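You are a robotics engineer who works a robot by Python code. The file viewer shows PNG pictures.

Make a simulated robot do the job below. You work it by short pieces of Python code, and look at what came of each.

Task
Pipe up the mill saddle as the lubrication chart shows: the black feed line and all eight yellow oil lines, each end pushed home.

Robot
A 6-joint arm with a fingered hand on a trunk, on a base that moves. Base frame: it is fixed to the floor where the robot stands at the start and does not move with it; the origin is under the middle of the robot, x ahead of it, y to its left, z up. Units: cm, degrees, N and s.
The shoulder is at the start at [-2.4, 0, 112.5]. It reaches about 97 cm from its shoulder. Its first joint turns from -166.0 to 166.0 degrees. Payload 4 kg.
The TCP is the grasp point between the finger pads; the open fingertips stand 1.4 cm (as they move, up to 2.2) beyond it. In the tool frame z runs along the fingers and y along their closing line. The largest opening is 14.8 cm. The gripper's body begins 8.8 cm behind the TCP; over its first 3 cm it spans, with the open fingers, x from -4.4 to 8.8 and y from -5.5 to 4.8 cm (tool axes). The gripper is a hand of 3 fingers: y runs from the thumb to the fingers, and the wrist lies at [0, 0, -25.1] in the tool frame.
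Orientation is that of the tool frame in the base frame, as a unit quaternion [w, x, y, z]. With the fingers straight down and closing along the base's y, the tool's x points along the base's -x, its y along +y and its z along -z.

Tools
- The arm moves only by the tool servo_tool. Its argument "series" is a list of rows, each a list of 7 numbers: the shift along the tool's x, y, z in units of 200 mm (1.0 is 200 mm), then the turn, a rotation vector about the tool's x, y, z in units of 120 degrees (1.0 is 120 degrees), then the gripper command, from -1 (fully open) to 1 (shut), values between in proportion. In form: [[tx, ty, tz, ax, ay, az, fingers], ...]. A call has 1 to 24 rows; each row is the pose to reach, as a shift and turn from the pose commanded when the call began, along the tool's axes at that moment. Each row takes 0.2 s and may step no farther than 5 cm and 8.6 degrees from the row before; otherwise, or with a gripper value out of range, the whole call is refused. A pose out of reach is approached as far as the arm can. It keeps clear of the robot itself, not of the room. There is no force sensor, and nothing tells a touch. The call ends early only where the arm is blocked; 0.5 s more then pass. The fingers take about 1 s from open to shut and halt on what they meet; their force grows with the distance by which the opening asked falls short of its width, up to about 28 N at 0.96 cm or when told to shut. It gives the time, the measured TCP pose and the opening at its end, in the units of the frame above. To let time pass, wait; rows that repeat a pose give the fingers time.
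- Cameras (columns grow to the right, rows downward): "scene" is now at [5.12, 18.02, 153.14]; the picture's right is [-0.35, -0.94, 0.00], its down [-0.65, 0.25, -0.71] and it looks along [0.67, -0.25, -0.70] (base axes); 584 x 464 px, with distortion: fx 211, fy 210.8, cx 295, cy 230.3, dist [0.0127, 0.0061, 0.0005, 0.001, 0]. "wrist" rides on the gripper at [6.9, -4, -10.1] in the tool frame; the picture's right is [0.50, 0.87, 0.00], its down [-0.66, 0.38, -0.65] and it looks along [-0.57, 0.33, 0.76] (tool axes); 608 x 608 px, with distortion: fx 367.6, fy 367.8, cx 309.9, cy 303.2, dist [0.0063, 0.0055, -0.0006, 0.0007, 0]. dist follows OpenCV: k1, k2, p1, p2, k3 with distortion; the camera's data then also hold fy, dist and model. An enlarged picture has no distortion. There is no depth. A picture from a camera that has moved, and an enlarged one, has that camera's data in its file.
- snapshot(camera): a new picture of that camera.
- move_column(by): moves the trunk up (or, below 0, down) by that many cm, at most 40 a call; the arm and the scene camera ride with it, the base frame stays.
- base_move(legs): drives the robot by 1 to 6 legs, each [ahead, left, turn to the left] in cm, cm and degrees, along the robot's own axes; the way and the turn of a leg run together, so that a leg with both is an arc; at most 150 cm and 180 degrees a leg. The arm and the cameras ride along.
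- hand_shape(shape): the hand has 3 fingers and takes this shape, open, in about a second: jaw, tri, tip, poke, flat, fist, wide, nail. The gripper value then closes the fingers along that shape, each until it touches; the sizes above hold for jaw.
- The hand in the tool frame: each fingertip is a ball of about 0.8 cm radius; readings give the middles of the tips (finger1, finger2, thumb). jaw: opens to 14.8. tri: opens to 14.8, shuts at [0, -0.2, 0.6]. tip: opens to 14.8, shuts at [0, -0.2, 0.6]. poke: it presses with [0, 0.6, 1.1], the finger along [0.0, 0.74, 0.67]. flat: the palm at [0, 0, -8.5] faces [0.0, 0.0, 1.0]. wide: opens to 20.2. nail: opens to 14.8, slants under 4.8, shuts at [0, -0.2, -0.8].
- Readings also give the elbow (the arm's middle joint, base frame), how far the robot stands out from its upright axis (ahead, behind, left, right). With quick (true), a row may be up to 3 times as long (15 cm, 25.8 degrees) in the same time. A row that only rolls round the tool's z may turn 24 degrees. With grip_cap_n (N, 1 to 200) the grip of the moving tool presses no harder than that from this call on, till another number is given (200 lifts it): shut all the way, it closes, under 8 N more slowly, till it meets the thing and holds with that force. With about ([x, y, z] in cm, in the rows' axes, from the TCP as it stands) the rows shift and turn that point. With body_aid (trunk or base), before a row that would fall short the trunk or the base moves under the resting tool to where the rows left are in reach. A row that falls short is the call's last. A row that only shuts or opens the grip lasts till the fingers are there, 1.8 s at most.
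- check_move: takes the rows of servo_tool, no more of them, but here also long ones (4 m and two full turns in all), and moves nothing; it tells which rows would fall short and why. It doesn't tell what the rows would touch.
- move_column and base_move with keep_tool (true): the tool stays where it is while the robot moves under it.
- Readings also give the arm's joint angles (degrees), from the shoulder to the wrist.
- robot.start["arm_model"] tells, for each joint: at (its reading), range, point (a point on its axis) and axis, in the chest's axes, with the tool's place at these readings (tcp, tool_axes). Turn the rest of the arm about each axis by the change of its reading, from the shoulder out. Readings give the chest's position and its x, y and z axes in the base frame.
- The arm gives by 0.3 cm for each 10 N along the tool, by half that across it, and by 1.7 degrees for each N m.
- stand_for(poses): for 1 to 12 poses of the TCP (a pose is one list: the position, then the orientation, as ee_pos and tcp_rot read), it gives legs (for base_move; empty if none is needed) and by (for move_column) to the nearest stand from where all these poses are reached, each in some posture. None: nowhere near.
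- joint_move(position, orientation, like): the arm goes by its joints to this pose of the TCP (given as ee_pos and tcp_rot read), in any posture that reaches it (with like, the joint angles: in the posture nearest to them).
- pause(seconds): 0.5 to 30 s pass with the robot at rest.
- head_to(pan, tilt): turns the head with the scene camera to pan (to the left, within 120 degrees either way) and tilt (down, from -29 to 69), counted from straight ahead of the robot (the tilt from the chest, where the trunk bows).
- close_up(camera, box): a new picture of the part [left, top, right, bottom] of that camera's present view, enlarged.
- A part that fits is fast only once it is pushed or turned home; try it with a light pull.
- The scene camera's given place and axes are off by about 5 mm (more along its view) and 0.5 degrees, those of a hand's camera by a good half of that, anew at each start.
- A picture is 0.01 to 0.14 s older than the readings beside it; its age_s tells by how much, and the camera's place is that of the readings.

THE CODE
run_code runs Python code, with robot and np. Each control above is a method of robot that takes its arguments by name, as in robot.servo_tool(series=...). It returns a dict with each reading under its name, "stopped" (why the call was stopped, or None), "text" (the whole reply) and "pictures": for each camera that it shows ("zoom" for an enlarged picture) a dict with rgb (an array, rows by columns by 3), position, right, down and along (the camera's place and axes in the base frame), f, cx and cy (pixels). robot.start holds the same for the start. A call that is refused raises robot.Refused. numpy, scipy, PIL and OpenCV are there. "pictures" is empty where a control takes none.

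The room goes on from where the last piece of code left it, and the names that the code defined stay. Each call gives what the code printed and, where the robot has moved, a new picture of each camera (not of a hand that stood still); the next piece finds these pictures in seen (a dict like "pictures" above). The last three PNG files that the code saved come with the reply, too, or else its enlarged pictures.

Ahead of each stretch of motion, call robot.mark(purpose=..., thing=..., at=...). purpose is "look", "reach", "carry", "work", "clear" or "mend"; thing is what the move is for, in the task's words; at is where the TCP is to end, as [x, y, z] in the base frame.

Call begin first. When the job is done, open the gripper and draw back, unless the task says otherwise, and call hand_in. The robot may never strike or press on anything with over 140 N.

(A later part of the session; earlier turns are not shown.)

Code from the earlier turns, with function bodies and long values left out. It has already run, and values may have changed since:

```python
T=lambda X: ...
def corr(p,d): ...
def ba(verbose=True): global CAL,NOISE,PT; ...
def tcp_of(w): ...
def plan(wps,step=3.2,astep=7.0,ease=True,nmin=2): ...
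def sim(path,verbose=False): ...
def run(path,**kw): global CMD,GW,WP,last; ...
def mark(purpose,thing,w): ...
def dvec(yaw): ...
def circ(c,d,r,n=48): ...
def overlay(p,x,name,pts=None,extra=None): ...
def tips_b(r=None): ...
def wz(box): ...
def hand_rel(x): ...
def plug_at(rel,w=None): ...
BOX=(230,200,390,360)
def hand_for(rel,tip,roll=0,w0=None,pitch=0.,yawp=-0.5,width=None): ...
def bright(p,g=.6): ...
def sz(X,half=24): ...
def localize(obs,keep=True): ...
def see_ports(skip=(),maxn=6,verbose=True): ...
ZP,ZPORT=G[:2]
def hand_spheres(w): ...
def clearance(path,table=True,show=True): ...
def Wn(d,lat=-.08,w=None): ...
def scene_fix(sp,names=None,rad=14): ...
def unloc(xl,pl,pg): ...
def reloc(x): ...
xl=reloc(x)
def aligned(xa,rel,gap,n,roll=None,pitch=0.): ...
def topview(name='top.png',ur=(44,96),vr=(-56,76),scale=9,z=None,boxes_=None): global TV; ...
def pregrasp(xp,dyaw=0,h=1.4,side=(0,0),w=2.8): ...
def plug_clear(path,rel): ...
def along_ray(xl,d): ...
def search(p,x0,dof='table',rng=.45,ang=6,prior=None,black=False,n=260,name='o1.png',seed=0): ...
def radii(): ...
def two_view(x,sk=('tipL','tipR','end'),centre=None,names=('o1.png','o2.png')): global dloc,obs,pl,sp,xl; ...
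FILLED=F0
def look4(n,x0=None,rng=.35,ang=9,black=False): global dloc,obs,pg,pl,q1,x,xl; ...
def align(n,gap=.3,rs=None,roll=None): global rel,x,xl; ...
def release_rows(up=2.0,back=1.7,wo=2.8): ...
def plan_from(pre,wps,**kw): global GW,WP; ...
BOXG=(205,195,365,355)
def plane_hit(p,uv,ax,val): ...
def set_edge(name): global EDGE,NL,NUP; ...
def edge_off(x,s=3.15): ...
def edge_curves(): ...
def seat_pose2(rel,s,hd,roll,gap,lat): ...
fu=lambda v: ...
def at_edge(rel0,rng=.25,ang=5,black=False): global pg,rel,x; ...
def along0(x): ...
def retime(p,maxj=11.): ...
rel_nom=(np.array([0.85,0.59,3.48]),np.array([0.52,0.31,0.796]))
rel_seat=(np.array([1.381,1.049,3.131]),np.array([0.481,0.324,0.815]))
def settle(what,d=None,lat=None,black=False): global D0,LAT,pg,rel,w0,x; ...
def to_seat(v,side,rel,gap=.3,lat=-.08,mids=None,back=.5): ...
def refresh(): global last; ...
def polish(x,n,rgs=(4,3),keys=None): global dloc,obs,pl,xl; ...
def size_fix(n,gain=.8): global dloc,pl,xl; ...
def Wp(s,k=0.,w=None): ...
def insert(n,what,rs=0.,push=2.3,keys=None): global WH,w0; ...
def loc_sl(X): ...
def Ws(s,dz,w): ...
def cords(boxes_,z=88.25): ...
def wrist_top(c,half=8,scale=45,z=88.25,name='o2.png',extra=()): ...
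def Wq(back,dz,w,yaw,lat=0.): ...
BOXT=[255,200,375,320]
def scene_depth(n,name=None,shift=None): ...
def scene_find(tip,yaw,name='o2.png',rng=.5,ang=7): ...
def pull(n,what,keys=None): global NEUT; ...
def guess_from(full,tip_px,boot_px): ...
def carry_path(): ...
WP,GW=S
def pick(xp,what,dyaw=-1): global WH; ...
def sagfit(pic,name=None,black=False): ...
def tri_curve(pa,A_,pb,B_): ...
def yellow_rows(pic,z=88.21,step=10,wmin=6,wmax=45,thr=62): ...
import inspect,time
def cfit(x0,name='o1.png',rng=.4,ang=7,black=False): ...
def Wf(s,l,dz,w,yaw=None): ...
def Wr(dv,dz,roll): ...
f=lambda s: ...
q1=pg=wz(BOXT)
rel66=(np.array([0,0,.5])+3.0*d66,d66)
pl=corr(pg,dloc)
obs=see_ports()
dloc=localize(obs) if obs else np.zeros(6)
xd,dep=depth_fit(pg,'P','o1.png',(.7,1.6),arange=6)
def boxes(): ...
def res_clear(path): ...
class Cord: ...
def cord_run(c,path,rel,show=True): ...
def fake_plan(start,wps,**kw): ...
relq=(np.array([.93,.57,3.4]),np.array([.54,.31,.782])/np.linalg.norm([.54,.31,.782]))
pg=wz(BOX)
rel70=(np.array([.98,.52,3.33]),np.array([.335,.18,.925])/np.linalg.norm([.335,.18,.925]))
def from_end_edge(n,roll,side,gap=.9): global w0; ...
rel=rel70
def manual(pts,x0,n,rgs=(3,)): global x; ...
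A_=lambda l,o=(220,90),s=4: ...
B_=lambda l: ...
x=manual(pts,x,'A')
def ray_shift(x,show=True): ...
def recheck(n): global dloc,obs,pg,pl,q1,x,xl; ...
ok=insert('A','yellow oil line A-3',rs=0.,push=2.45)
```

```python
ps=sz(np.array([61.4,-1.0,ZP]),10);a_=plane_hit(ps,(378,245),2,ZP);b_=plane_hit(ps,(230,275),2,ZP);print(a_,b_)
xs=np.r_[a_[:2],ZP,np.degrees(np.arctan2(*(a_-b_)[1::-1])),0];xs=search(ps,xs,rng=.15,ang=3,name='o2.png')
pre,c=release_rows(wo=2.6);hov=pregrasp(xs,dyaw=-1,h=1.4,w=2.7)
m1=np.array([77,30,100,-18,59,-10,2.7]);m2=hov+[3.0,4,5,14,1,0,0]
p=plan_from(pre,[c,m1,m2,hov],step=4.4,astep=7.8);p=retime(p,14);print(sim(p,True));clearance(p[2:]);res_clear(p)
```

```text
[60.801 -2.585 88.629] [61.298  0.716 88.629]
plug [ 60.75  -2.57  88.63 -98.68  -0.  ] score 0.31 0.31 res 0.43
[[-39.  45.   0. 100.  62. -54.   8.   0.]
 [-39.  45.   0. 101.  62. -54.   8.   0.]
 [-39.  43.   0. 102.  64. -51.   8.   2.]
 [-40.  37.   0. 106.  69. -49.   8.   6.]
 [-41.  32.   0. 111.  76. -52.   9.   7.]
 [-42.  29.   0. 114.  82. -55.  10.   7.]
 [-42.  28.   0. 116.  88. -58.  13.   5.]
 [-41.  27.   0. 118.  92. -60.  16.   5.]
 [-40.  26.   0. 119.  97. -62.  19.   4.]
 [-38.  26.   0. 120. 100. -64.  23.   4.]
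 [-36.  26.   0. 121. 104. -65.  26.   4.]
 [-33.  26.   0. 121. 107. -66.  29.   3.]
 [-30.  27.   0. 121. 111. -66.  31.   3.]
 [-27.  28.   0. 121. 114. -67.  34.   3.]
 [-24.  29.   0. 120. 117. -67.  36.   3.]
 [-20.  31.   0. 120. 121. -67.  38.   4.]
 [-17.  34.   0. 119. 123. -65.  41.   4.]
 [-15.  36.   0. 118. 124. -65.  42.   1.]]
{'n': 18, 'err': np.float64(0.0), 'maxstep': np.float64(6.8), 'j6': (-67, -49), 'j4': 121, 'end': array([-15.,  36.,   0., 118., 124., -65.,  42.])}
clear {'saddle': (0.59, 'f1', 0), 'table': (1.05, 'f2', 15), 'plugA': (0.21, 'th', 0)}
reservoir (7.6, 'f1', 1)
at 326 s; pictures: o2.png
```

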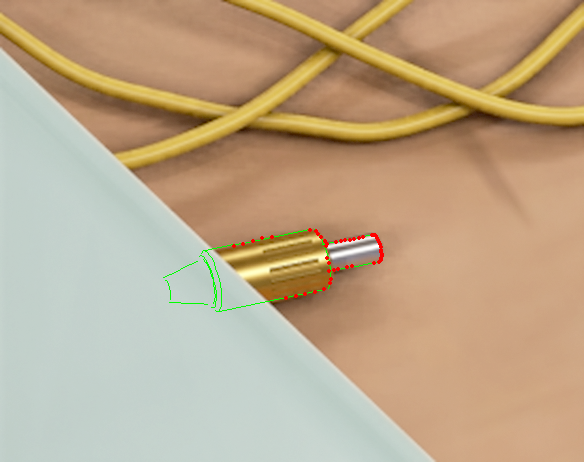

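```python
mark('clear','yellow oil line A-3',c);run(p[:2],grip_cap_n=5)
mark('reach','yellow oil line A-3: right plug',hov);run(p[2:],grip_cap_n=5);time.sleep(.4)
pg=wz(BOXG);xp=search(pg,xs);print((xp-xs).round(2));wrist_top((61.5,0),half=7,scale=50,name='o2.png')
topview('o3.png',ur=(44,92),vr=(-10,76),scale=12)
```

```text
t 326.7 pinch [85.56 37.69 93.33] err [ 0.14  0.02 -0.02] rot [-0.22 -0.03  0.23] w 2.56 [[1.54, 0.94, 0.45], [-1.87, 1.04, 0.64], [-0.03, -2.03, 0.58]] q [-39.1, 45.4, 0.0, 100.5, 61.7, -53.6, 8.2]
t 330.3 pinch [61.05  0.68 90.08] err [-0.17  0.14  0.05] rot [-0.3  -0.17 -0.03] w 2.8 [[1.77, 0.94, 0.56], [-1.87, 1.04, 0.64], [-0.04, -2.17, 0.57]] q [-15.8, 35.8, 0.0, 118.3, 123.9, -65.3, 42.6]
plug [ 60.72  -2.7   88.63 -97.58   0.  ] score 1.0 0.99 res 0.7
[-0.02 -0.13  0.    1.1   0.  ]
at 330 s; pictures: scene, wrist, o1.png, o2.png, o3.png
```

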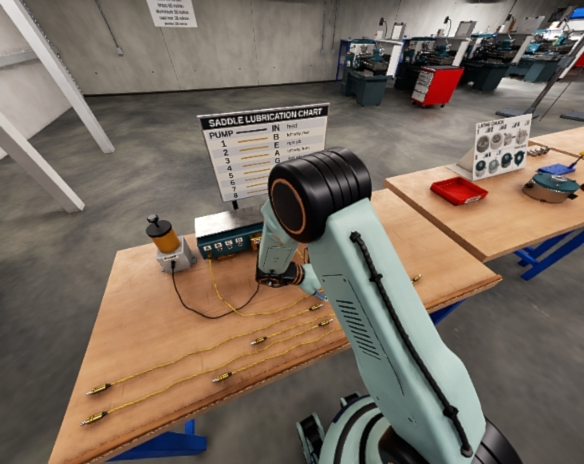

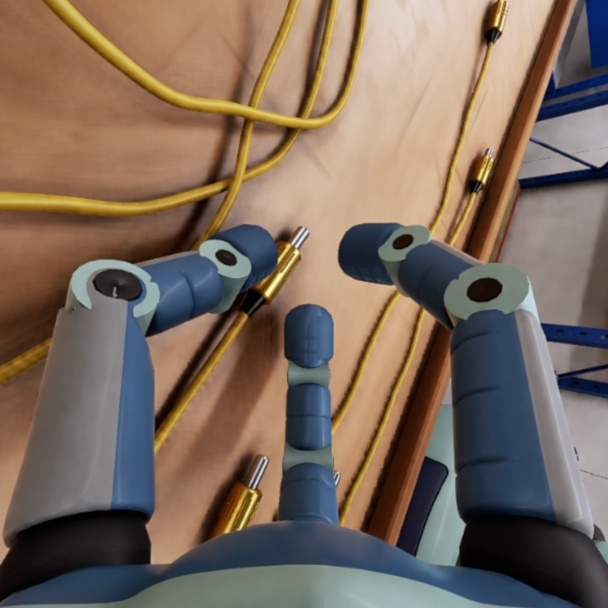

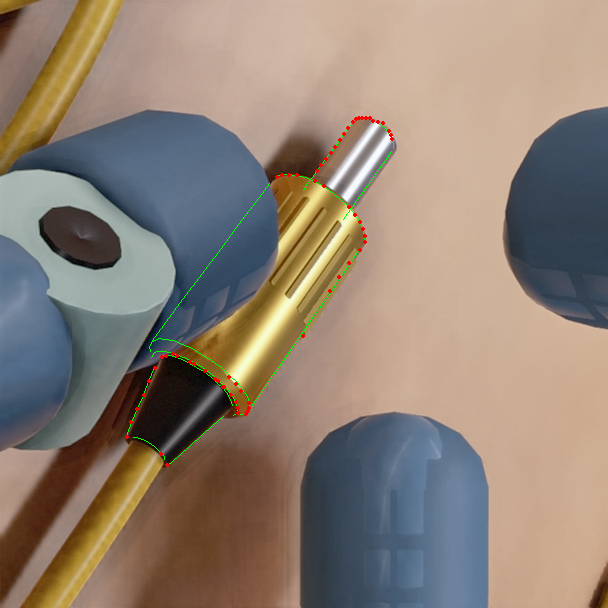

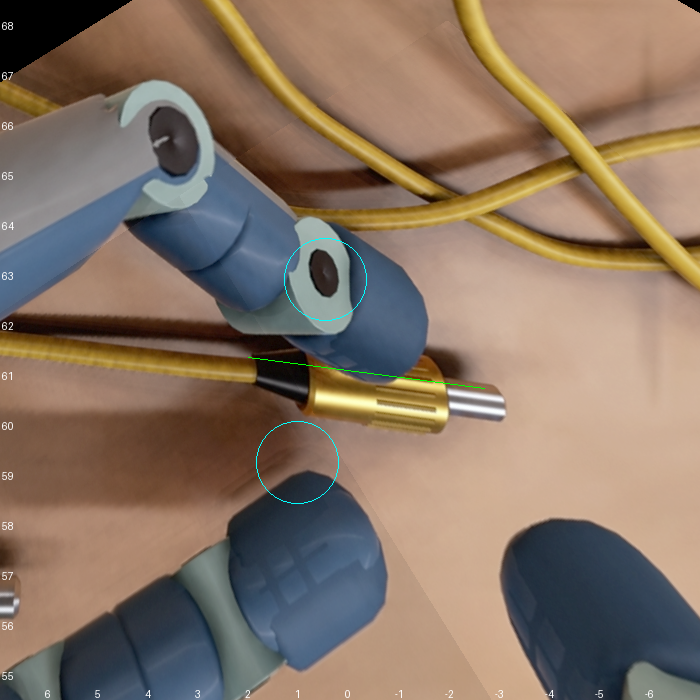

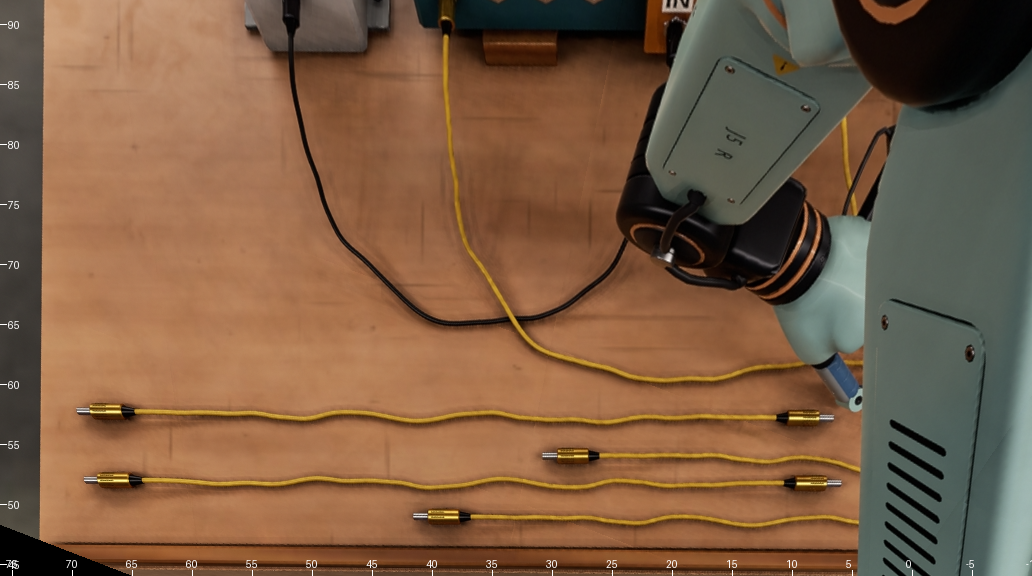

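```python
def cordA():
    c=Cord([[60.72,-2.7,88.63],[61.35,2,88.5],[61.6,8,88.25],[61,14,88.25],[60.3,20,88.25],[61.3,26,88.25],[63,31.3,88.25],[68,34.5,88.4],[73,36.8,89.8],[78,37.5,92],[84,37.7,93.8],[88.8,37.7,93.8]],fixed=True)
    c.X[-3:]=[[84,37.7,93.8],[85.6,37.7,93.8],[88.8,37.7,93.8]];return c
set_edge('man');WH=1.;st=np.array([61.15,.45,88.63,-98.5,54,0,1.])
for v,mids in((-3,lambda ws:[[70,-1,96.5,-72,54,8,1],[78,-2.5,99.6,-72,53,25,1]]),(-3,lambda ws:[[70,-1,96.5,-92,54,10,1],[78,-2.5,99.6,-90,53,28,1]]),(8,lambda ws:[[70,2,96.5,-70,54,8,1],[78,6,99.6,-70,53,25,1]])):
    ws=seat_pose2(relq,v,-90.5,41,.3,-.08)
    pa=fake_plan(st,[st+[.5,0,3,1,0,0,0],*mids(ws),ws+[-2.2,0,1.3,3,0,-4,0],ws],step=2.3,astep=6);c=cordA();c.step(st[:3]+[0,0,.1],dvec(-97.5));o_=cord_run(c,pa,relq);print(sim(pa),c.X[:,0].min())
```

```text
u v z yaw roll | Myaw Mpitch Ffwd Fleft Fup
[[ 61   0  89 -98   0   8  18 -25   3  43]
 [ 61   0  89 -98   0   5   2  -2 -17 -29]
 [ 62   0  91 -98   0  13 -16 -14  -8 -35]
 [ 63   0  93 -93   1  15 -25 -17  -5 -37]
 [ 64   0  94 -87   2  11 -30 -17  -4 -39]
 [ 66   0  95 -81   3   7 -33 -17  -4 -39]
 [ 68  -1  96 -75   5   4 -36 -17  -4 -40]
 [ 70  -1  96 -72   8   4 -40 -16  -5 -41]
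 [ 72  -1  97 -72  11   9 -43 -16  -8 -42]
 [ 74  -2  98 -72  15  15 -45 -15 -12 -42]
 [ 76  -2  99 -72  20  22 -46 -15 -17 -41]
 [ 78  -3 100 -72  26  30 -44 -14 -22 -40]
 [ 79  -3 100 -77  30  38 -40 -13 -26 -38]
 [ 80  -3 100 -82  33  45 -36 -12 -29 -35]
 [ 81  -3 100 -87  37  52 -30 -11 -32 -33]
 [ 83  -3  99 -90  40  57 -21 -11 -35 -29]
 [ 84  -3  98 -91  41  58 -18 -11 -35 -28]]
{'n': 17, 'err': np.float64(0.0), 'maxstep': np.float64(7.0), 'j6': (-65, -49), 'j4': 127, 'end': array([ -9.,  35.,   0., 104.,  92., -58.,  69.])} 70.17835645790487
u v z yaw roll | Myaw Mpitch Ffwd Fleft Fup
[[ 61   0  89 -98   0   8  18 -25   3  43]
 [ 61   0  89 -98   0   4   3  -2 -16 -29]
 [ 62   0  91 -98   0  13 -15 -14  -8 -34]
 [ 63   0  93 -96   1  19 -25 -17  -7 -37]
 [ 65   0  94 -95   3  21 -30 -16  -7 -39]
 [ 67   0  95 -94   5  23 -33 -16  -9 -39]
 [ 69  -1  96 -92   8  25 -36 -15 -11 -40]
 [ 71  -1  97 -92  12  29 -38 -15 -14 -40]
 [ 73  -2  98 -91  16  33 -39 -14 -17 -40]
 [ 75  -2  99 -91  21  38 -39 -14 -21 -39]
 [ 77  -2 100 -90  26  44 -38 -13 -25 -38]
 [ 79  -3 100 -89  31  49 -34 -12 -29 -35]
 [ 81  -3 100 -88  37  53 -30 -12 -33 -33]
 [ 83  -3  99 -89  40  57 -22 -11 -35 -29]
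 [ 84  -3  98 -91  41  58 -18 -11 -35 -28]]
{'n': 15, 'err': np.float64(0.0), 'maxstep': np.float64(6.8), 'j6': (-66, -56), 'j4': 119, 'end': array([ -9.,  35.,   0., 104.,  92., -58.,  69.])} 70.22655068740886
u v z yaw roll | Myaw Mpitch Ffwd Fleft Fup
[[ 61   0  89 -98   0   8  18 -25   3  43]
 [ 61   0  89 -98   0   5   2  -2 -17 -29]
 [ 62   0  91 -98   0  13 -15 -14  -8 -34]
 [ 63   1  93 -93   1  15 -25 -16  -5 -37]
 [ 64   1  94 -87   2  12 -29 -15  -4 -38]
 [ 65   1  95 -81   3  10 -32 -15  -4 -39]
 [ 67   1  95 -76   5   8 -34 -14  -4 -39]
 [ 69   2  96 -71   7   8 -37 -13  -6 -40]
 [ 71   2  97 -70  10  14 -40 -13  -9 -40]
 [ 73   3  98 -70  13  20 -41 -12 -12 -40]
 [ 75   4  99 -70  18  27 -42 -11 -16 -39]
 [ 77   5  99 -70  22  34 -41 -10 -20 -38]
 [ 79   7 100 -71  28  42 -37  -8 -24 -36]
 [ 80   7 100 -77  31  48 -33  -7 -27 -34]
 [ 80   8 100 -82  33  54 -29  -6 -29 -32]
 [ 81   8 100 -87  37  60 -25  -5 -32 -30]
 [ 83   8  99 -90  40  63 -17  -5 -34 -27]
 [ 84   8  98 -91  41  64 -13  -5 -35 -26]]
{'n': 18, 'err': np.float64(0.0), 'maxstep': np.float64(6.0), 'j6': (-66, -55), 'j4': 127, 'end': array([-21.,  38.,   0.,  97., 102., -66.,  67.])} 65.74070497888049
at 330 s; pictures: none, as the robot has not moved
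```

```python
def nb_clear(w,n):
    """hand against the plugs and cords beside port n"""
    P,R=tcp_of(w);nm,S=hand_spheres(max(w[6],1.4));X=T(P+S[:,:3]@R.T);out={}
    s=np.arange(0,14,.2);r=np.interp(s,[0,2.5,2.6,3.5,3.6],[.63,.63,.5,.3,.24]);dz=-np.interp(s,[0,3.5,6,9,14],[0,0,.35,1.5,3.9])
    for m in FILLED:
        if m==n or abs(PT[m][1]-PT[n][1])>12: continue
        Cc=PT[m]+np.c_[-s,0*s,dz];D=np.linalg.norm(X[:,None]-Cc[None],axis=2)-S[:,3:4]-r[None]
        for lab,sl in(('plug',s<=3.5),('cord',s>3.5)):
            Dd=D[:,sl];i=np.unravel_index(np.argmin(Dd),Dd.shape)
            if Dd[i]<.8: out[m+lab]=(round(float(Dd[i]),2),nm[i[0]])
    return out
for roll in(10,0,-5,-15,-30,-45,-55,-60,-65,-75):
    w=hand_for(rel66,PT['3']+[1.3,0,0],roll,width=.6);w2=w.copy();w2[6]=2.0
    print(roll,nb_clear(w,'3'),'| open',nb_clear(w2,'3'),{k:v for k,v in clearance([w],show=False).items() if 'plug' not in k},sim([w])['end'])
```

```text
10 {'4plug': (0.23, 'f2'), '4cord': (-0.29, 'f2'), '2plug': (-0.61, 'th'), '2cord': (-1.11, 'th')} | open {'4plug': (0.23, 'f2'), '4cord': (-0.23, 'f2'), '2plug': (-0.74, 'th'), '2cord': (-0.94, 'th')} {'manifold': (0.28, 'f1', 0)} [ -0.  35.   0. 130.  -4. -59.  71.]
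0 {'4plug': (-0.2, 'f2'), '4cord': (-0.75, 'f2'), '2plug': (-0.25, 'th'), '2cord': (-0.65, 'th')} | open {'4plug': (-0.23, 'f2'), '4cord': (-0.58, 'f2'), '2plug': (-0.26, 'th'), '2cord': (-0.56, 'th')} {'manifold': (0.28, 'f1', 0)} [ -3.  34.   0. 130.   4. -58.  59.]
-5 {'4plug': (-0.39, 'f2'), '4cord': (-0.88, 'f2'), '2plug': (-0.03, 'th'), '2cord': (-0.48, 'th')} | open {'4plug': (-0.47, 'f2'), '4cord': (-0.84, 'f2'), '2plug': (-0.01, 'th'), '2cord': (-0.3, 'th')} {'manifold': (0.28, 'f1', 0)} [ -5.  35.   0. 130.   8. -58.  53.]
-15 {'4plug': (-0.64, 'f2'), '4cord': (-0.88, 'f2'), '2plug': (0.4, 'th'), '2cord': (-0.38, 'th')} | open {'4plug': (-0.86, 'f2'), '4cord': (-0.89, 'f2'), '2plug': (0.38, 'th'), '2cord': (-0.29, 'th')} {'manifold': (0.28, 'f1', 0)} [ -7.  35.   0. 130.  16. -60.  40.]
-30 {'4plug': (-0.4, 'f2'), '4cord': (-0.29, 'f2'), '2cord': (-0.47, 'th')} | open {'4plug': (-0.53, 'f2'), '4cord': (-0.47, 'f2'), '2cord': (-0.38, 'th')} {'manifold': (0.28, 'f1', 0)} [-11.  37.   0. 128.  26. -64.  23.]
-45 {'4plug': (0.08, 'f2'), '4cord': (0.34, 'f2'), '2plug': (0.67, 'f1'), '2cord': (-0.85, 'th')} | open {'4plug': (-0.06, 'f2'), '4cord': (0.29, 'f2'), '2plug': (0.69, 'f1'), '2cord': (-0.82, 'th')} {'manifold': (0.28, 'f1', 0)} [-14.  40.   0. 127.  33. -69.   7.]
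-55 {'4plug': (0.38, 'f2'), '4cord': (0.8, 'f2'), '2plug': (0.29, 'f1'), '2cord': (-0.7, 'th'), 'INcord': (-0.25, 'cam')} | open {'4plug': (0.3, 'f2'), '2plug': (0.25, 'f1'), '2cord': (-0.7, 'th'), 'INcord': (-0.25, 'cam')} {'manifold': (0.28, 'f1', 0), 'table': (1.18, 'th', 0)} [-16.  43.   0. 125.  37. -74.  -2.]
-60 {'4plug': (0.55, 'f2'), '2plug': (0.07, 'f1'), '2cord': (-0.98, 'th'), 'INcord': (-0.67, 'cam')} | open {'4plug': (0.49, 'f2'), '2plug': (0.03, 'f1'), '2cord': (-0.98, 'th'), 'INcord': (-0.67, 'cam')} {'manifold': (0.28, 'f1', 0), 'table': (1.01, 'th', 0)} [-16.  44.   0. 124.  39. -76.  -7.]
-65 {'4plug': (0.71, 'f2'), '2plug': (-0.2, 'f1'), '2cord': (-1.04, 'th'), 'INcord': (-0.72, 'cam')} | open {'4plug': (0.63, 'f2'), '2plug': (-0.19, 'f1'), '2cord': (-1.04, 'th'), 'INcord': (-0.72, 'cam')} {'manifold': (0.28, 'f1', 0), 'table': (0.84, 'cam', 0)} [-17.  45.   0. 124.  40. -79. -11.]
-75 {'2plug': (-0.74, 'f1'), '2cord': (-0.87, 'body'), 'INcord': (-0.47, 'cam')} | open {'2plug': (-0.64, 'f1'), '2cord': (-0.87, 'body'), 'INcord': (-0.47, 'cam')} {'manifold': (0.28, 'f1', 0), 'table': (-1.0, 'cam', 0)} [-18.  48.   0. 122.  42. -84. -20.]
at 330 s; pictures: none, as the robot has not moved
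```

```python
for roll in(45,50,55,60):
    w=hand_for(rel66,PT['3']+[1.3,0,0],roll,width=.6);w2=w.copy();w2[6]=2.0
    print(roll,nb_clear(w,'3'),'| open',nb_clear(w2,'3'),{k:v for k,v in clearance([w],show=False).items() if 'plug' not in k},sim([w])['end'])
ok=pick(xp,'yellow oil line A-3: right plug');print(ok);time.sleep(.2);pg=wz(BOXG);x=cfit(plug_at(rel_nom),rng=.3,ang=5);print(tips_b())
```

```text
45 {'4plug': (0.7, 'f1'), '4cord': (-0.93, 'f2'), '2plug': (0.03, 'th'), '2cord': (0.29, 'th')} | open {'4plug': (0.72, 'f1'), '4cord': (-0.9, 'f2'), '2plug': (-0.11, 'th'), '2cord': (0.26, 'th')} {'manifold': (0.28, 'f1', 0)} [  8.  40.   0. 128. -26. -70. 111.]
50 {'4plug': (0.51, 'f1'), '4cord': (-0.66, 'f2'), '2plug': (0.18, 'th'), '2cord': (0.52, 'th')} | open {'4plug': (0.5, 'f1'), '4cord': (-0.63, 'f2'), '2plug': (0.07, 'th'), '2cord': (0.52, 'th')} {'manifold': (0.28, 'f1', 0), 'table': (1.37, 'f2', 0)} [  9.  41.   0. 128. -28. -72. 115.]
55 {'4plug': (0.32, 'f1'), '4cord': (-0.8, 'f2'), '2plug': (0.33, 'th'), '2cord': (0.75, 'th')} | open {'4plug': (0.28, 'f1'), '4cord': (-0.8, 'f2'), '2plug': (0.26, 'th'), '2cord': (0.75, 'th')} {'manifold': (0.28, 'f1', 0), 'table': (1.18, 'f2', 0)} [ 10.  42.   0. 127. -30. -74. 120.]
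60 {'4plug': (0.08, 'f1'), '4cord': (-1.03, 'f2'), '2plug': (0.5, 'th')} | open {'4plug': (0.06, 'f1'), '4cord': (-1.03, 'f2'), '2plug': (0.45, 'th')} {'manifold': (0.28, 'f1', 0), 'table': (1.01, 'f2', 0)} [ 10.  43.   0. 127. -31. -77. 125.]
t 331.7 pinch [61.29  0.47 88.57] err [0.08 0.13 0.16] rot [-0.36 -0.25 -0.27] w 1.98 [[0.79, 0.46, 0.26], [-1.21, 0.8, 0.37], [0.01, -1.25, 0.33]] q [-15.5, 37.8, 0.0, 118.1, 121.9, -63.9, 44.3]
radii [0.91 1.45 1.25]
True
plug [ 60.95  -2.84  88.57 -92.58   1.39] score 0.89 0.91 res 0.75
centred [ 61.03  -2.79  88.68 -92.58   1.39]
f1 [2.43 0.02 1.58] | f2 [ 3.42 -1.18  0.27] | th [3.17 1.2  0.32] rel tilt 52.9 rel yaw 6.3
[[61.154 -0.329 90.201]
 [60.008  0.681 88.861]
 [62.367  0.328 88.923]]
at 332 s; pictures: scene, wrist, o1.png
```

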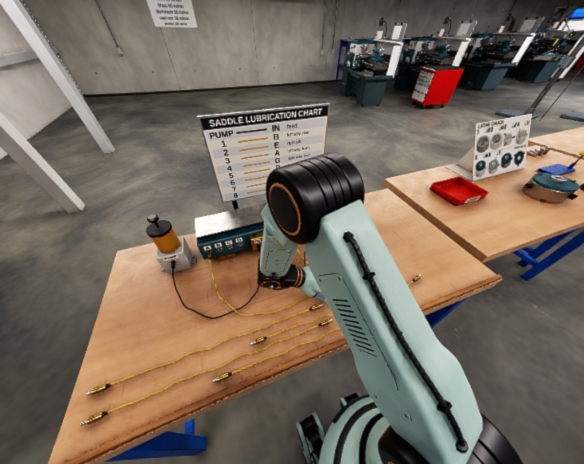

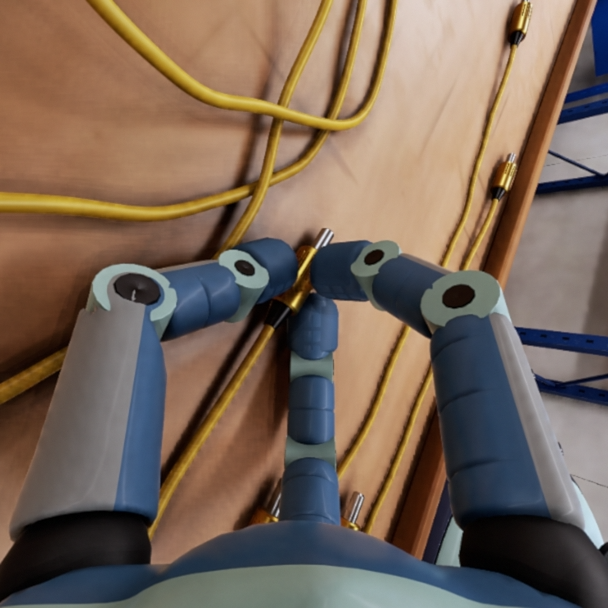

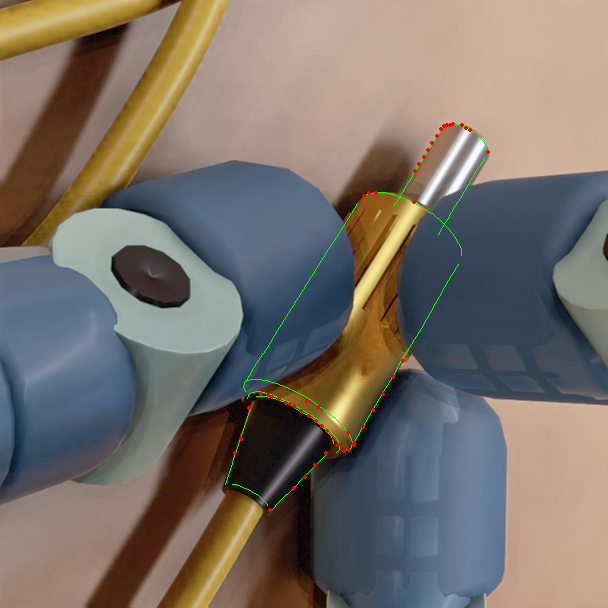

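```python
set_edge('man');WH=1.;relq=(np.array([.97,.53,3.4]),np.array([.555,.295,.778])/np.linalg.norm([.555,.295,.778]))
ws=seat_pose2(relq,3,-90.5,40,.35,-.05);a=np.r_[WP,WH]
p=plan([a+[.5,-.1,3,2,0,0,0],[70,.3,96.8,-82,54,7,1],[78,2,99.8,-82,53,24,1],ws+[-2.2,0,1.3,2,0,-5,0],ws],step=2.4,astep=6.4);p=retime(p,14);p[:,6]=WH
print(ws.round(2),sim(p));clearance(p[2:]);plug_clear(p,relq);print(nb_clear(ws,'5'),nb_clear(ws,'2'))
```

```text
[ 83.73   3.32  98.52 -92.15  50.02  40.     1.  ] {'n': 14, 'err': np.float64(0.0), 'maxstep': np.float64(5.7), 'j6': (-65, -59), 'j4': 121, 'end': array([-16.,  36.,   0., 100.,  99., -62.,  66.])}
clear {'manifold': (0.92, 'f2', 11)}
plug clear (np.float64(0.36), 'manifold', 13)
{} {}
at 332 s; pictures: none, as the robot has not moved
```

```python
mark('carry','yellow oil line A-3: to the manifold edge to settle the plug',ws)
run(p,grip_cap_n=5);print(radii());time.sleep(.3)
pg=wz(BOX);obs=see_ports();dloc=localize(obs) if obs else np.zeros(6);pl=corr(pg,dloc)
x=cfit(plug_at(relq));xl=reloc(x);print(edge_off(xl),edge_off(xl,1.4));overlay(bright(pl),xl,'o2.png',extra=edge_curves())
```

```text
t 334.9 pinch [84.06  3.17 98.3 ] err [ 0.34 -0.15 -0.22] rot [ 0.03  0.18 -0.16] w 1.5 [[0.77, 0.55, 0.4], [-1.02, 0.87, 0.5], [0.0, -1.43, 0.54]] q [-15.4, 36.6, 0.0, 99.3, 99.6, -62.3, 65.2]
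[0.95 1.34 1.43]
F [0.   1.29 1.65] 1.33 0.81 False | 
plug [ 84.26  -0.28  98.16 -87.21   4.05] score 0.82 0.82 res 0.75
centred [ 84.22  -0.13  98.49 -87.21   4.05]
f1 [ 2.27 -0.19  1.53] | f2 [ 3.21 -1.26  0.4 ] | th [3.07 1.24 0.17] rel tilt 50.2 rel yaw 6.5
(0.17, 0.1) (0.2, 0.26)
at 335 s; pictures: scene, wrist, o1.png, o2.png
```

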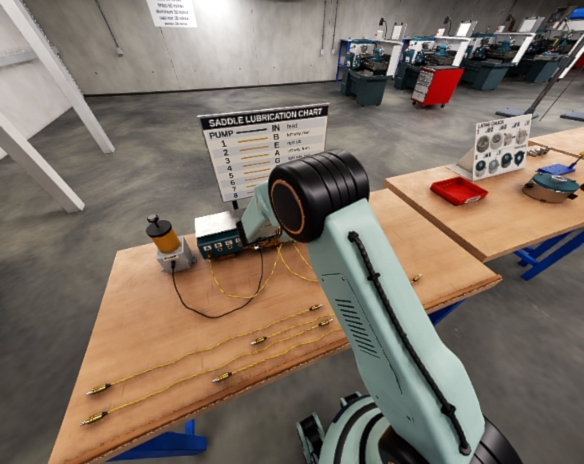

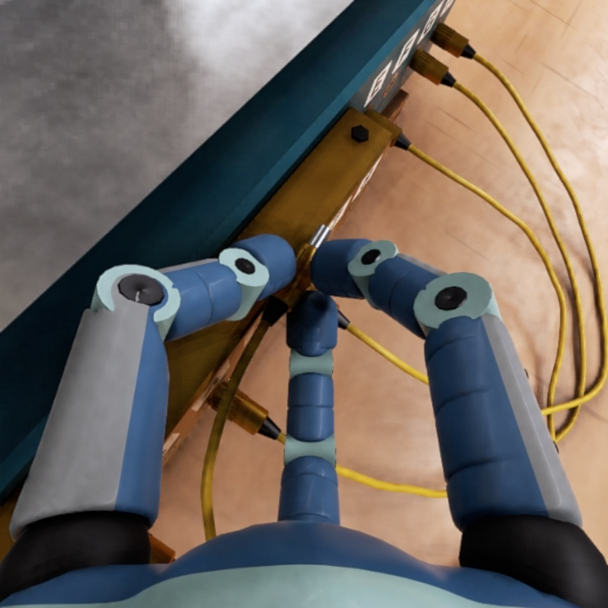

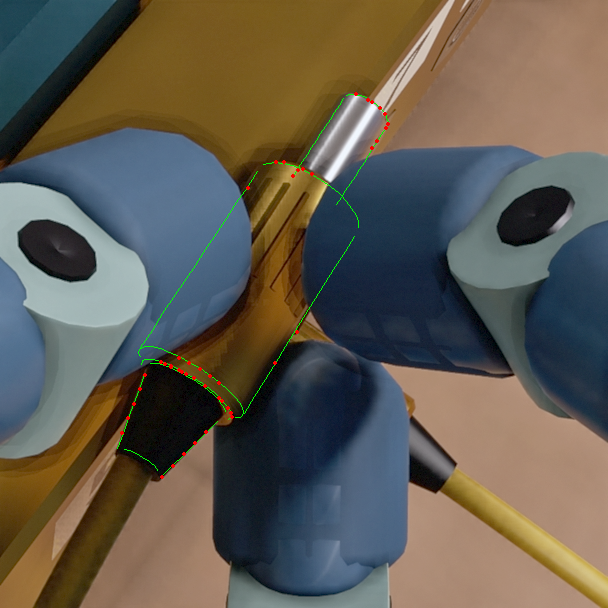

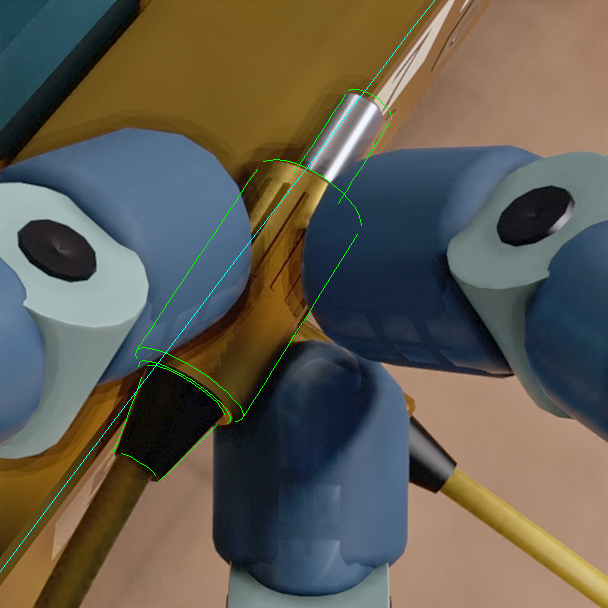

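```python
g,l=edge_off(xl);w0=np.r_[WP,WH];D0=g+.92;LAT=-.06-l
mark('work','yellow oil line A-3: settle plug in the grip',Wn(D0,LAT))
a=g+.2;run([Wn(a/2,LAT),Wn(a,LAT)],grip_cap_n=5)
run([Wn(a+(D0-a)*s,LAT) for s in(.42,.83,1)],grip_cap_n=1);print('radii',radii());time.sleep(.6)
pg=wz(BOX);x=cfit(plug_at(rel_seat),rng=.3,ang=6);print(edge_off(x),edge_off(x,1.4),hand_rel(x),tips_b().round(2))
```

```text
t 335.6 pinch [83.9   3.25 98.04] err [ 0.05 -0.07 -0.1 ] rot [-0.2   0.22  0.03] w 1.5 [[0.77, 0.55, 0.4], [-1.02, 0.87, 0.5], [0.0, -1.43, 0.54]] q [-15.5, 36.8, 0.0, 99.6, 99.3, -62.2, 65.6]
t 336.6 pinch [84.3   3.44 97.49] err [-0.02  0.12 -0.11] rot [-0.34  0.35 -0.18] w 1.4 [[1.26, 0.77, 0.44], [-1.32, 0.84, 0.6], [0.0, -1.51, 0.58]] q [-15.4, 37.9, 0.0, 98.4, 99.4, -62.3, 65.5]
radii [1.48 1.56 1.51]
plug [ 83.82  -0.1   97.96 -89.61  -1.14] score 0.96 0.94 res 0.5
centred [ 83.82  -0.11  97.94 -89.61  -1.14]
f1 [ 2.2  -0.02  1.22] | f2 [ 3.42 -1.34 -0.63] | th [ 3.4   1.35 -0.64] rel tilt 52.9 rel yaw 1.1
(0.15, -0.27) (0.11, -0.28) (array([1.492, 0.813, 2.941]), array([0.532, 0.284, 0.797])) [[83.01  2.06 98.92]
 [83.17  3.34 96.67]
 [85.25  3.3  98.38]]
at 337 s; pictures: scene, wrist, o1.png
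```

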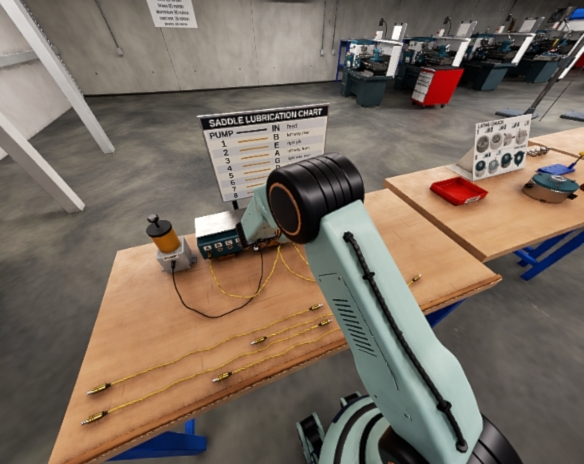

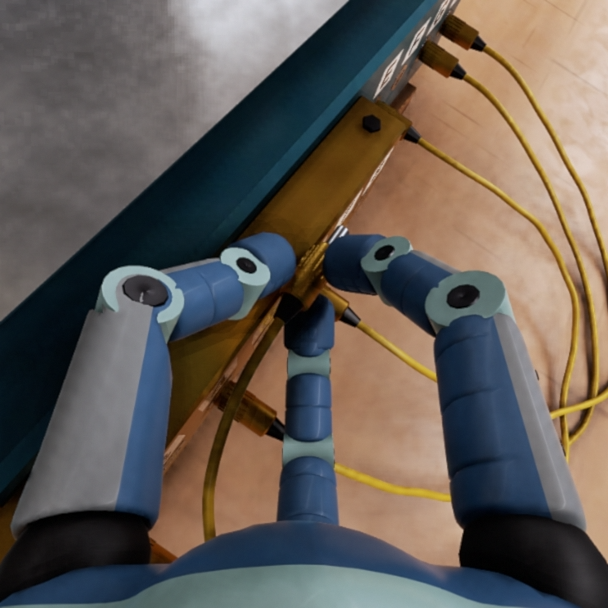

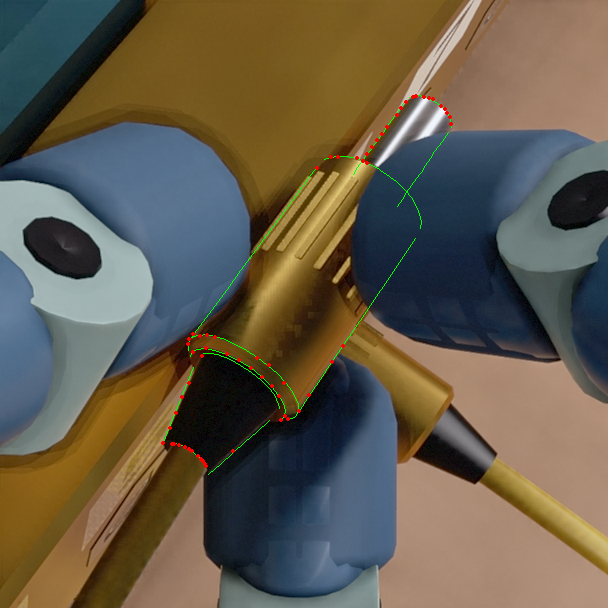

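```python
rel=hand_rel(x)
def path_clear(p,n):
    worst={}
    for i,w in enumerate(p):
        for k,v in nb_clear(w,n).items():
            if v[0]<worst.get(k,(9,))[0]: worst[k]=(*v,i)
    print('neighbours',worst)
def from_man_edge(n,roll,gap=.9,mid=None,relx=None):
    global w0
    relx=relx or rel70;w0=np.r_[WP,WH];wt=hand_for(relx,PT[n]-[gap,0,0],roll,width=.6)
    pre=np.array([Wn(0,0,.6),Wn(-.15,0,.6),Wn(-.62,0,.6)]);a=pre[-1];f=lambda s:a+(wt-a)*s
    m1=f(.2);m1[0]=min(a[0],wt[0]+3.6)-2.8;m1[2]=a[2]+1.0
    m2=f(.85);m2[0]=wt[0]-1.2;m2[2]=wt[2]+3.4;m2[1]=f(.95)[1]
    m3=wt.copy();m3[0]-=.7;m3[2]+=.2
    p=plan_from(pre,[m1,*(mid(f,wt) if mid else [m2]),m3,wt],step=2.6,astep=7);p[:,6]=.6;p=retime(p,13);p[:,6]=.6
    print(wt.round(2),sim(p));clearance(p[3:]);plug_clear(p[3:],relx);path_clear(p[3:],n);return wt,p
wt,p=from_man_edge('3',54);print(p.round(1))
```

```text
[80.27 11.44 93.32 -1.63 66.74 54.    0.6 ] {'n': 17, 'err': np.float64(0.0), 'maxstep': np.float64(11.3), 'j6': (-78, -57), 'j4': 139, 'end': array([  9.,  41.,   0., 131., -27., -77., 117.])}
clear {'manifold': (0.75, 'th', 0), 'table': (1.2, 'f2', 13), 'plug4': (0.71, 'f1', 13), 'plug2': (1.03, 'th', 13)}
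plug clear (np.float64(0.66), 'manifold', 13)
neighbours {'4cord': (-0.63, 'f2', 13), '4plug': (0.67, 'f1', 13), '2cord': (0.8, 'th', 13)}
[[ 84.3   3.3  97.6 -92.1  50.   40.    0.6]
 [ 84.2   3.3  97.7 -92.1  50.   40.    0.6]
 [ 83.9   3.3  98.1 -92.1  50.   40.    0.6]
 [ 83.5   3.5  98.3 -89.7  50.5  40.4   0.6]
 [ 82.2   4.1  98.7 -83.1  51.7  41.4   0.6]
 [ 81.2   4.8  99.  -75.6  53.1  42.6   0.6]
 [ 80.7   5.5  99.  -68.2  54.4  43.7   0.6]
 [ 80.3   6.4  98.9 -60.7  55.8  44.9   0.6]
 [ 79.9   7.3  98.8 -53.2  57.2  46.    0.6]
 [ 79.6   8.3  98.5 -45.7  58.6  47.2   0.6]
 [ 79.4   9.1  98.2 -38.2  60.   48.3   0.6]
 [ 79.2   9.9  97.8 -30.6  61.4  49.5   0.6]
 [ 79.1  10.6  97.3 -23.   62.8  50.7   0.6]
 [ 79.1  11.   96.7 -15.4  64.2  51.9   0.6]
 [ 79.2  11.3  95.4  -7.8  65.6  53.    0.6]
 [ 79.6  11.4  93.5  -1.6  66.7  54.    0.6]
 [ 80.3  11.4  93.3  -1.6  66.7  54.    0.6]]
at 337 s; pictures: none, as the robot has not moved
```

```python
WH=.6;mark('carry','yellow oil line A-3: to port 3',wt)
run(p,grip_cap_n=9);print(radii());time.sleep(.4);rel=rel70;look4('3');ray_shift(x)
```

```text
t 340.6 pinch [80.25 11.22 93.24] err [-0.02 -0.22 -0.08] rot [0.23 0.11 0.13] w 1.27 [[0.78, 0.57, 0.36], [-1.02, 0.52, 0.36], [0.05, -1.24, 0.58]] q [9.4, 41.4, 0.0, 131.6, -27.2, -77.6, 117.4]
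[0.97 1.14 1.24]
plug [83.67 11.3  93.1   7.68 -8.14] score 0.96 0.97 res 0.53
f1 [ 3.21 -0.17  1.34] | f2 [ 3.5  -1.03 -0.22] | th [ 3.32  1.03 -0.21] rel tilt 78.9 rel yaw -1.2
loc [-0.125 -0.064  0.05   0.032 -0.041  0.049] sd [0.021 0.021 0.017] chi [-0.1 -0.1 -0.2  0.1 -0.2  0.1  0.3 -0.3]
['3', '5', '1', 'D'] tip to hole [ 0.78 -0.68  0.69] yaw,pitch [ 7.7 -8.1] rel [0.24 0.16 3.72]
scene fix [[2.6, 0.2], [2.3, 0.1]]
ray shift -0.16 [1.29 1.15 1.  ] ray [ 0.62  0.18 -0.76]
at 341 s; pictures: scene, wrist, o1.png, o2.png
```

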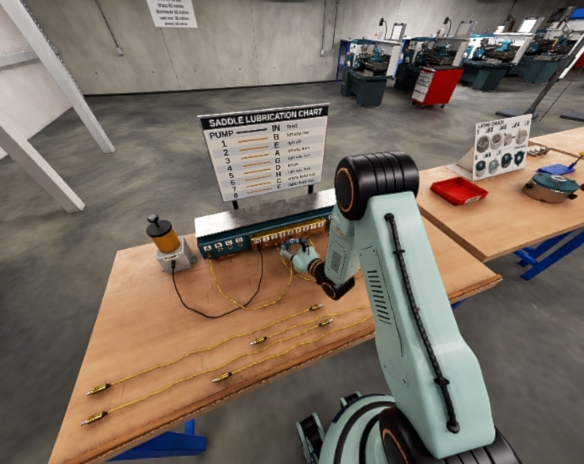

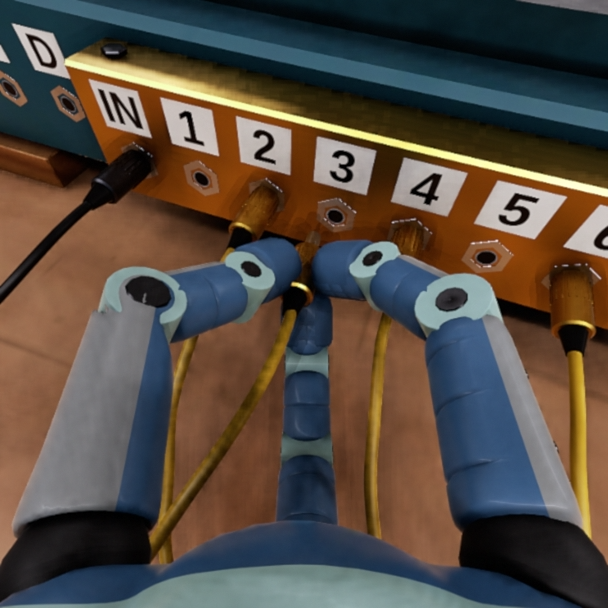

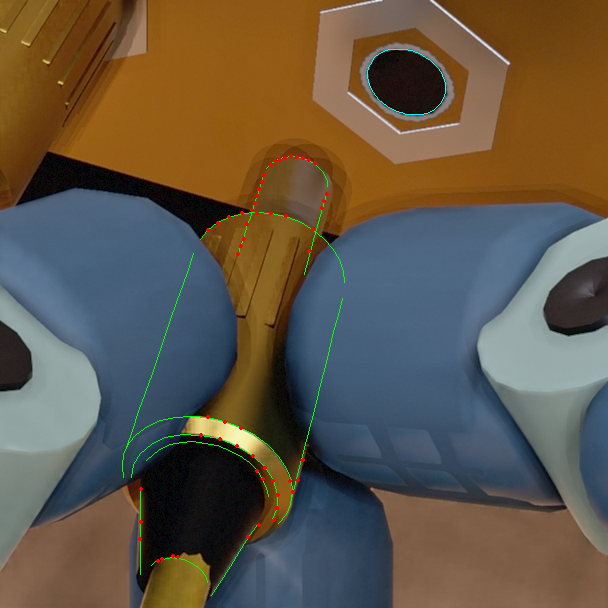

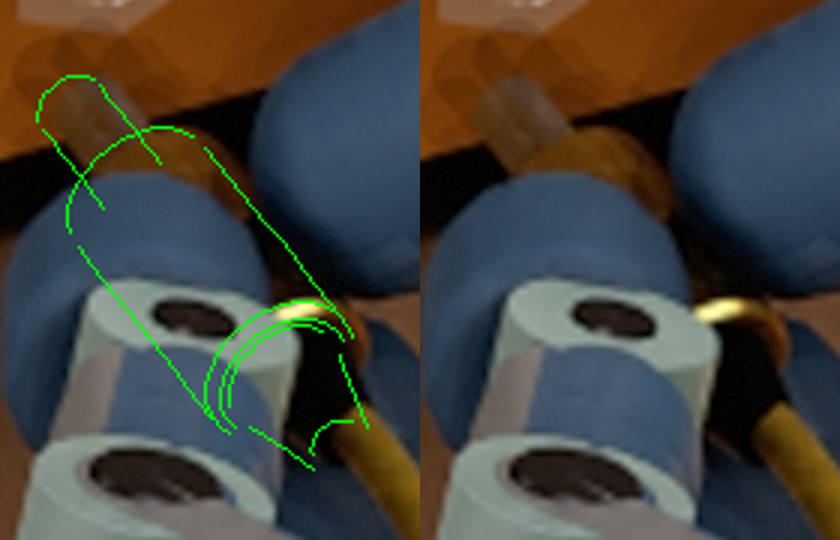

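```python
x=two_view(x,sk=('tipL','tipR','end','front','bodyL','bootL','ch1'));rel=hand_rel(x);print((PT['3']-xl[:3]).round(2),rel);ray_shift(x)
wa=aligned(x,rel,.3,'3');print(wa.round(2));wh=wa+[1.6,0,0,0,0,0,0]
for w in(wa,wh): clearance([w]);print(nb_clear(w,'3'),sim([w]))
```

```text
loc [-0.125 -0.064  0.05   0.032 -0.041  0.049] sd [0.021 0.021 0.017] chi [-0.1 -0.1 -0.2  0.1 -0.2  0.1  0.3 -0.3]
scene fix [[2.8, -0.1], [2.6, 0.1], [2.3, 0.1]]
ray shift -0.27 plug [83.52 11.39 93.29  7.65 -8.68] res 0.37
f1 [ 2.99 -0.3   1.2 ] | f2 [ 3.27 -1.17 -0.35] | th [ 3.1   0.9  -0.35] rel tilt 79.2 rel yaw -1.7
[ 0.97 -0.62  0.5 ] (array([0.36 , 0.099, 3.482]), array([0.148, 0.119, 0.982]))
ray shift 0.12 [1.28 1.15 1.  ] ray [ 0.62  0.18 -0.76]
[81.03 11.26 93.34  2.24 81.56 54.    0.6 ]
clear {'table': (0.52, 'f2', 0), 'plug4': (0.6, 'f1', 0), 'plug2': (0.81, 'th', 0)}
{'4plug': (0.54, 'f1'), '4cord': (-0.09, 'body'), '2plug': (0.79, 'th'), '2cord': (0.67, 'th')} {'n': 1, 'err': np.float64(0.0), 'maxstep': np.float64(14.2), 'j6': (-91, -91), 'j4': 131, 'end': array([  4.,  47.,   0., 131., -13., -91., 113.])}
clear {'manifold': (0.65, 'f1', 0), 'table': (0.52, 'f2', 0), 'plug4': (0.24, 'f1', 0), 'plug2': (0.32, 'th', 0)}
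{'4plug': (0.24, 'f1'), '4cord': (-0.67, 'body'), '2plug': (0.32, 'th'), '2cord': (0.54, 'th')} {'n': 1, 'err': np.float64(0.0), 'maxstep': np.float64(14.3), 'j6': (-89, -89), 'j4': 129, 'end': array([  4.,  47.,   0., 129., -13., -89., 114.])}
at 341 s; pictures: o1.png, o2.png
```

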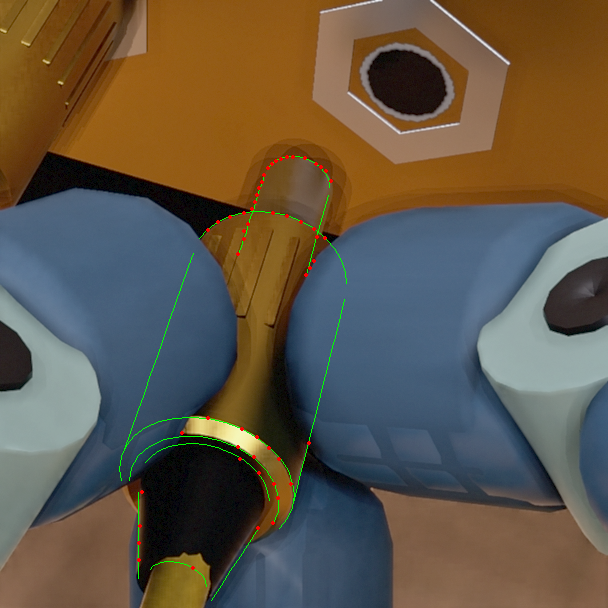

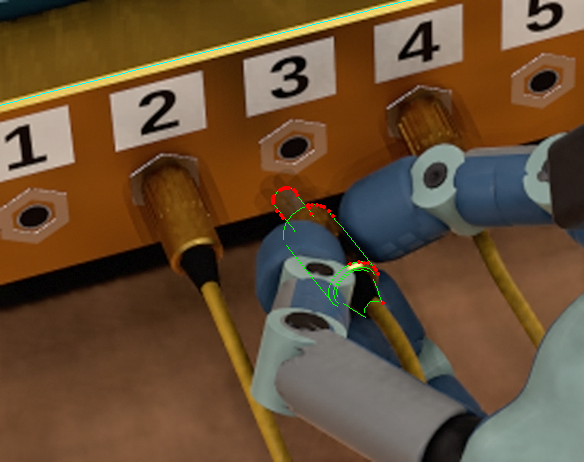

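```python
xl=along_ray(xl,.04);x=unloc(xl,pl,pg);rel=hand_rel(x)
wa=aligned(x,rel,.35,'3',pitch=-1.);p=plan([wa],step=1.,astep=4.5);p[:,6]=WH;clearance(p);run(p);time.sleep(.4)
q1=pg=wz(BOXT);x=two_view(plug_at(rel),sk=('tipL','tipR','end','front','bodyL','bootL','ch1'));print('tip to hole',(PT['3']-xl[:3]).round(2),xl[3:].round(1),hand_rel(x));ray_shift(x)
overlay(bright(pl,.5),xl,'o1.png',extra=[circ(PT['3'],np.array([1.,0,0]),.345)])
s2=scene_fix(sz(PT['3']-[1.2,0,0],7));s2['cx']+=0;overlay(bright(s2,.6),xl,'o3.png',extra=[circ(PT['3'],np.array([1.,0,0]),.345)])
```

```text
clear {'table': (0.68, 'f2', 3), 'plug4': (0.66, 'f1', 3), 'plug2': (0.88, 'th', 3)}
t 341.8 pinch [81.04 11.17 93.37] err [ 0.1  -0.09 -0.05] rot [-0.05 -0.04  0.05] w 1.25 [[0.78, 0.57, 0.36], [-1.02, 0.52, 0.36], [0.05, -1.24, 0.58]] q [4.0, 46.7, 0.0, 131.4, -13.1, -89.7, 113.6]
loc [-0.056 -0.014  0.038  0.036 -0.086  0.092] sd [0.022 0.022 0.017] chi [-0.5  0.5  0.7 -0.1 -0.3 -0.4]
scene fix [[1.2, 0.0]]
ray shift 0.0 plug [84.23 10.79 93.84 -0.8  -0.8 ] res 0.49
f1 [ 2.99 -0.29  1.2 ] | f2 [ 3.27 -1.16 -0.35] | th [ 3.1   0.91 -0.35] rel tilt 79.0 rel yaw -1.7
tip to hole [ 0.26 -0.02 -0.06] [-0.8 -0.8] (array([0.38 , 0.101, 3.504]), array([0.151, 0.121, 0.981]))
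ray shift 0.1 [1.27 1.15 1.  ] ray [ 0.74  0.08 -0.67]
scene fix [[1.5, 0.1], [1.1, 0.2]]
at 342 s; pictures: scene, wrist, o2.png, o1.png, o3.png
```

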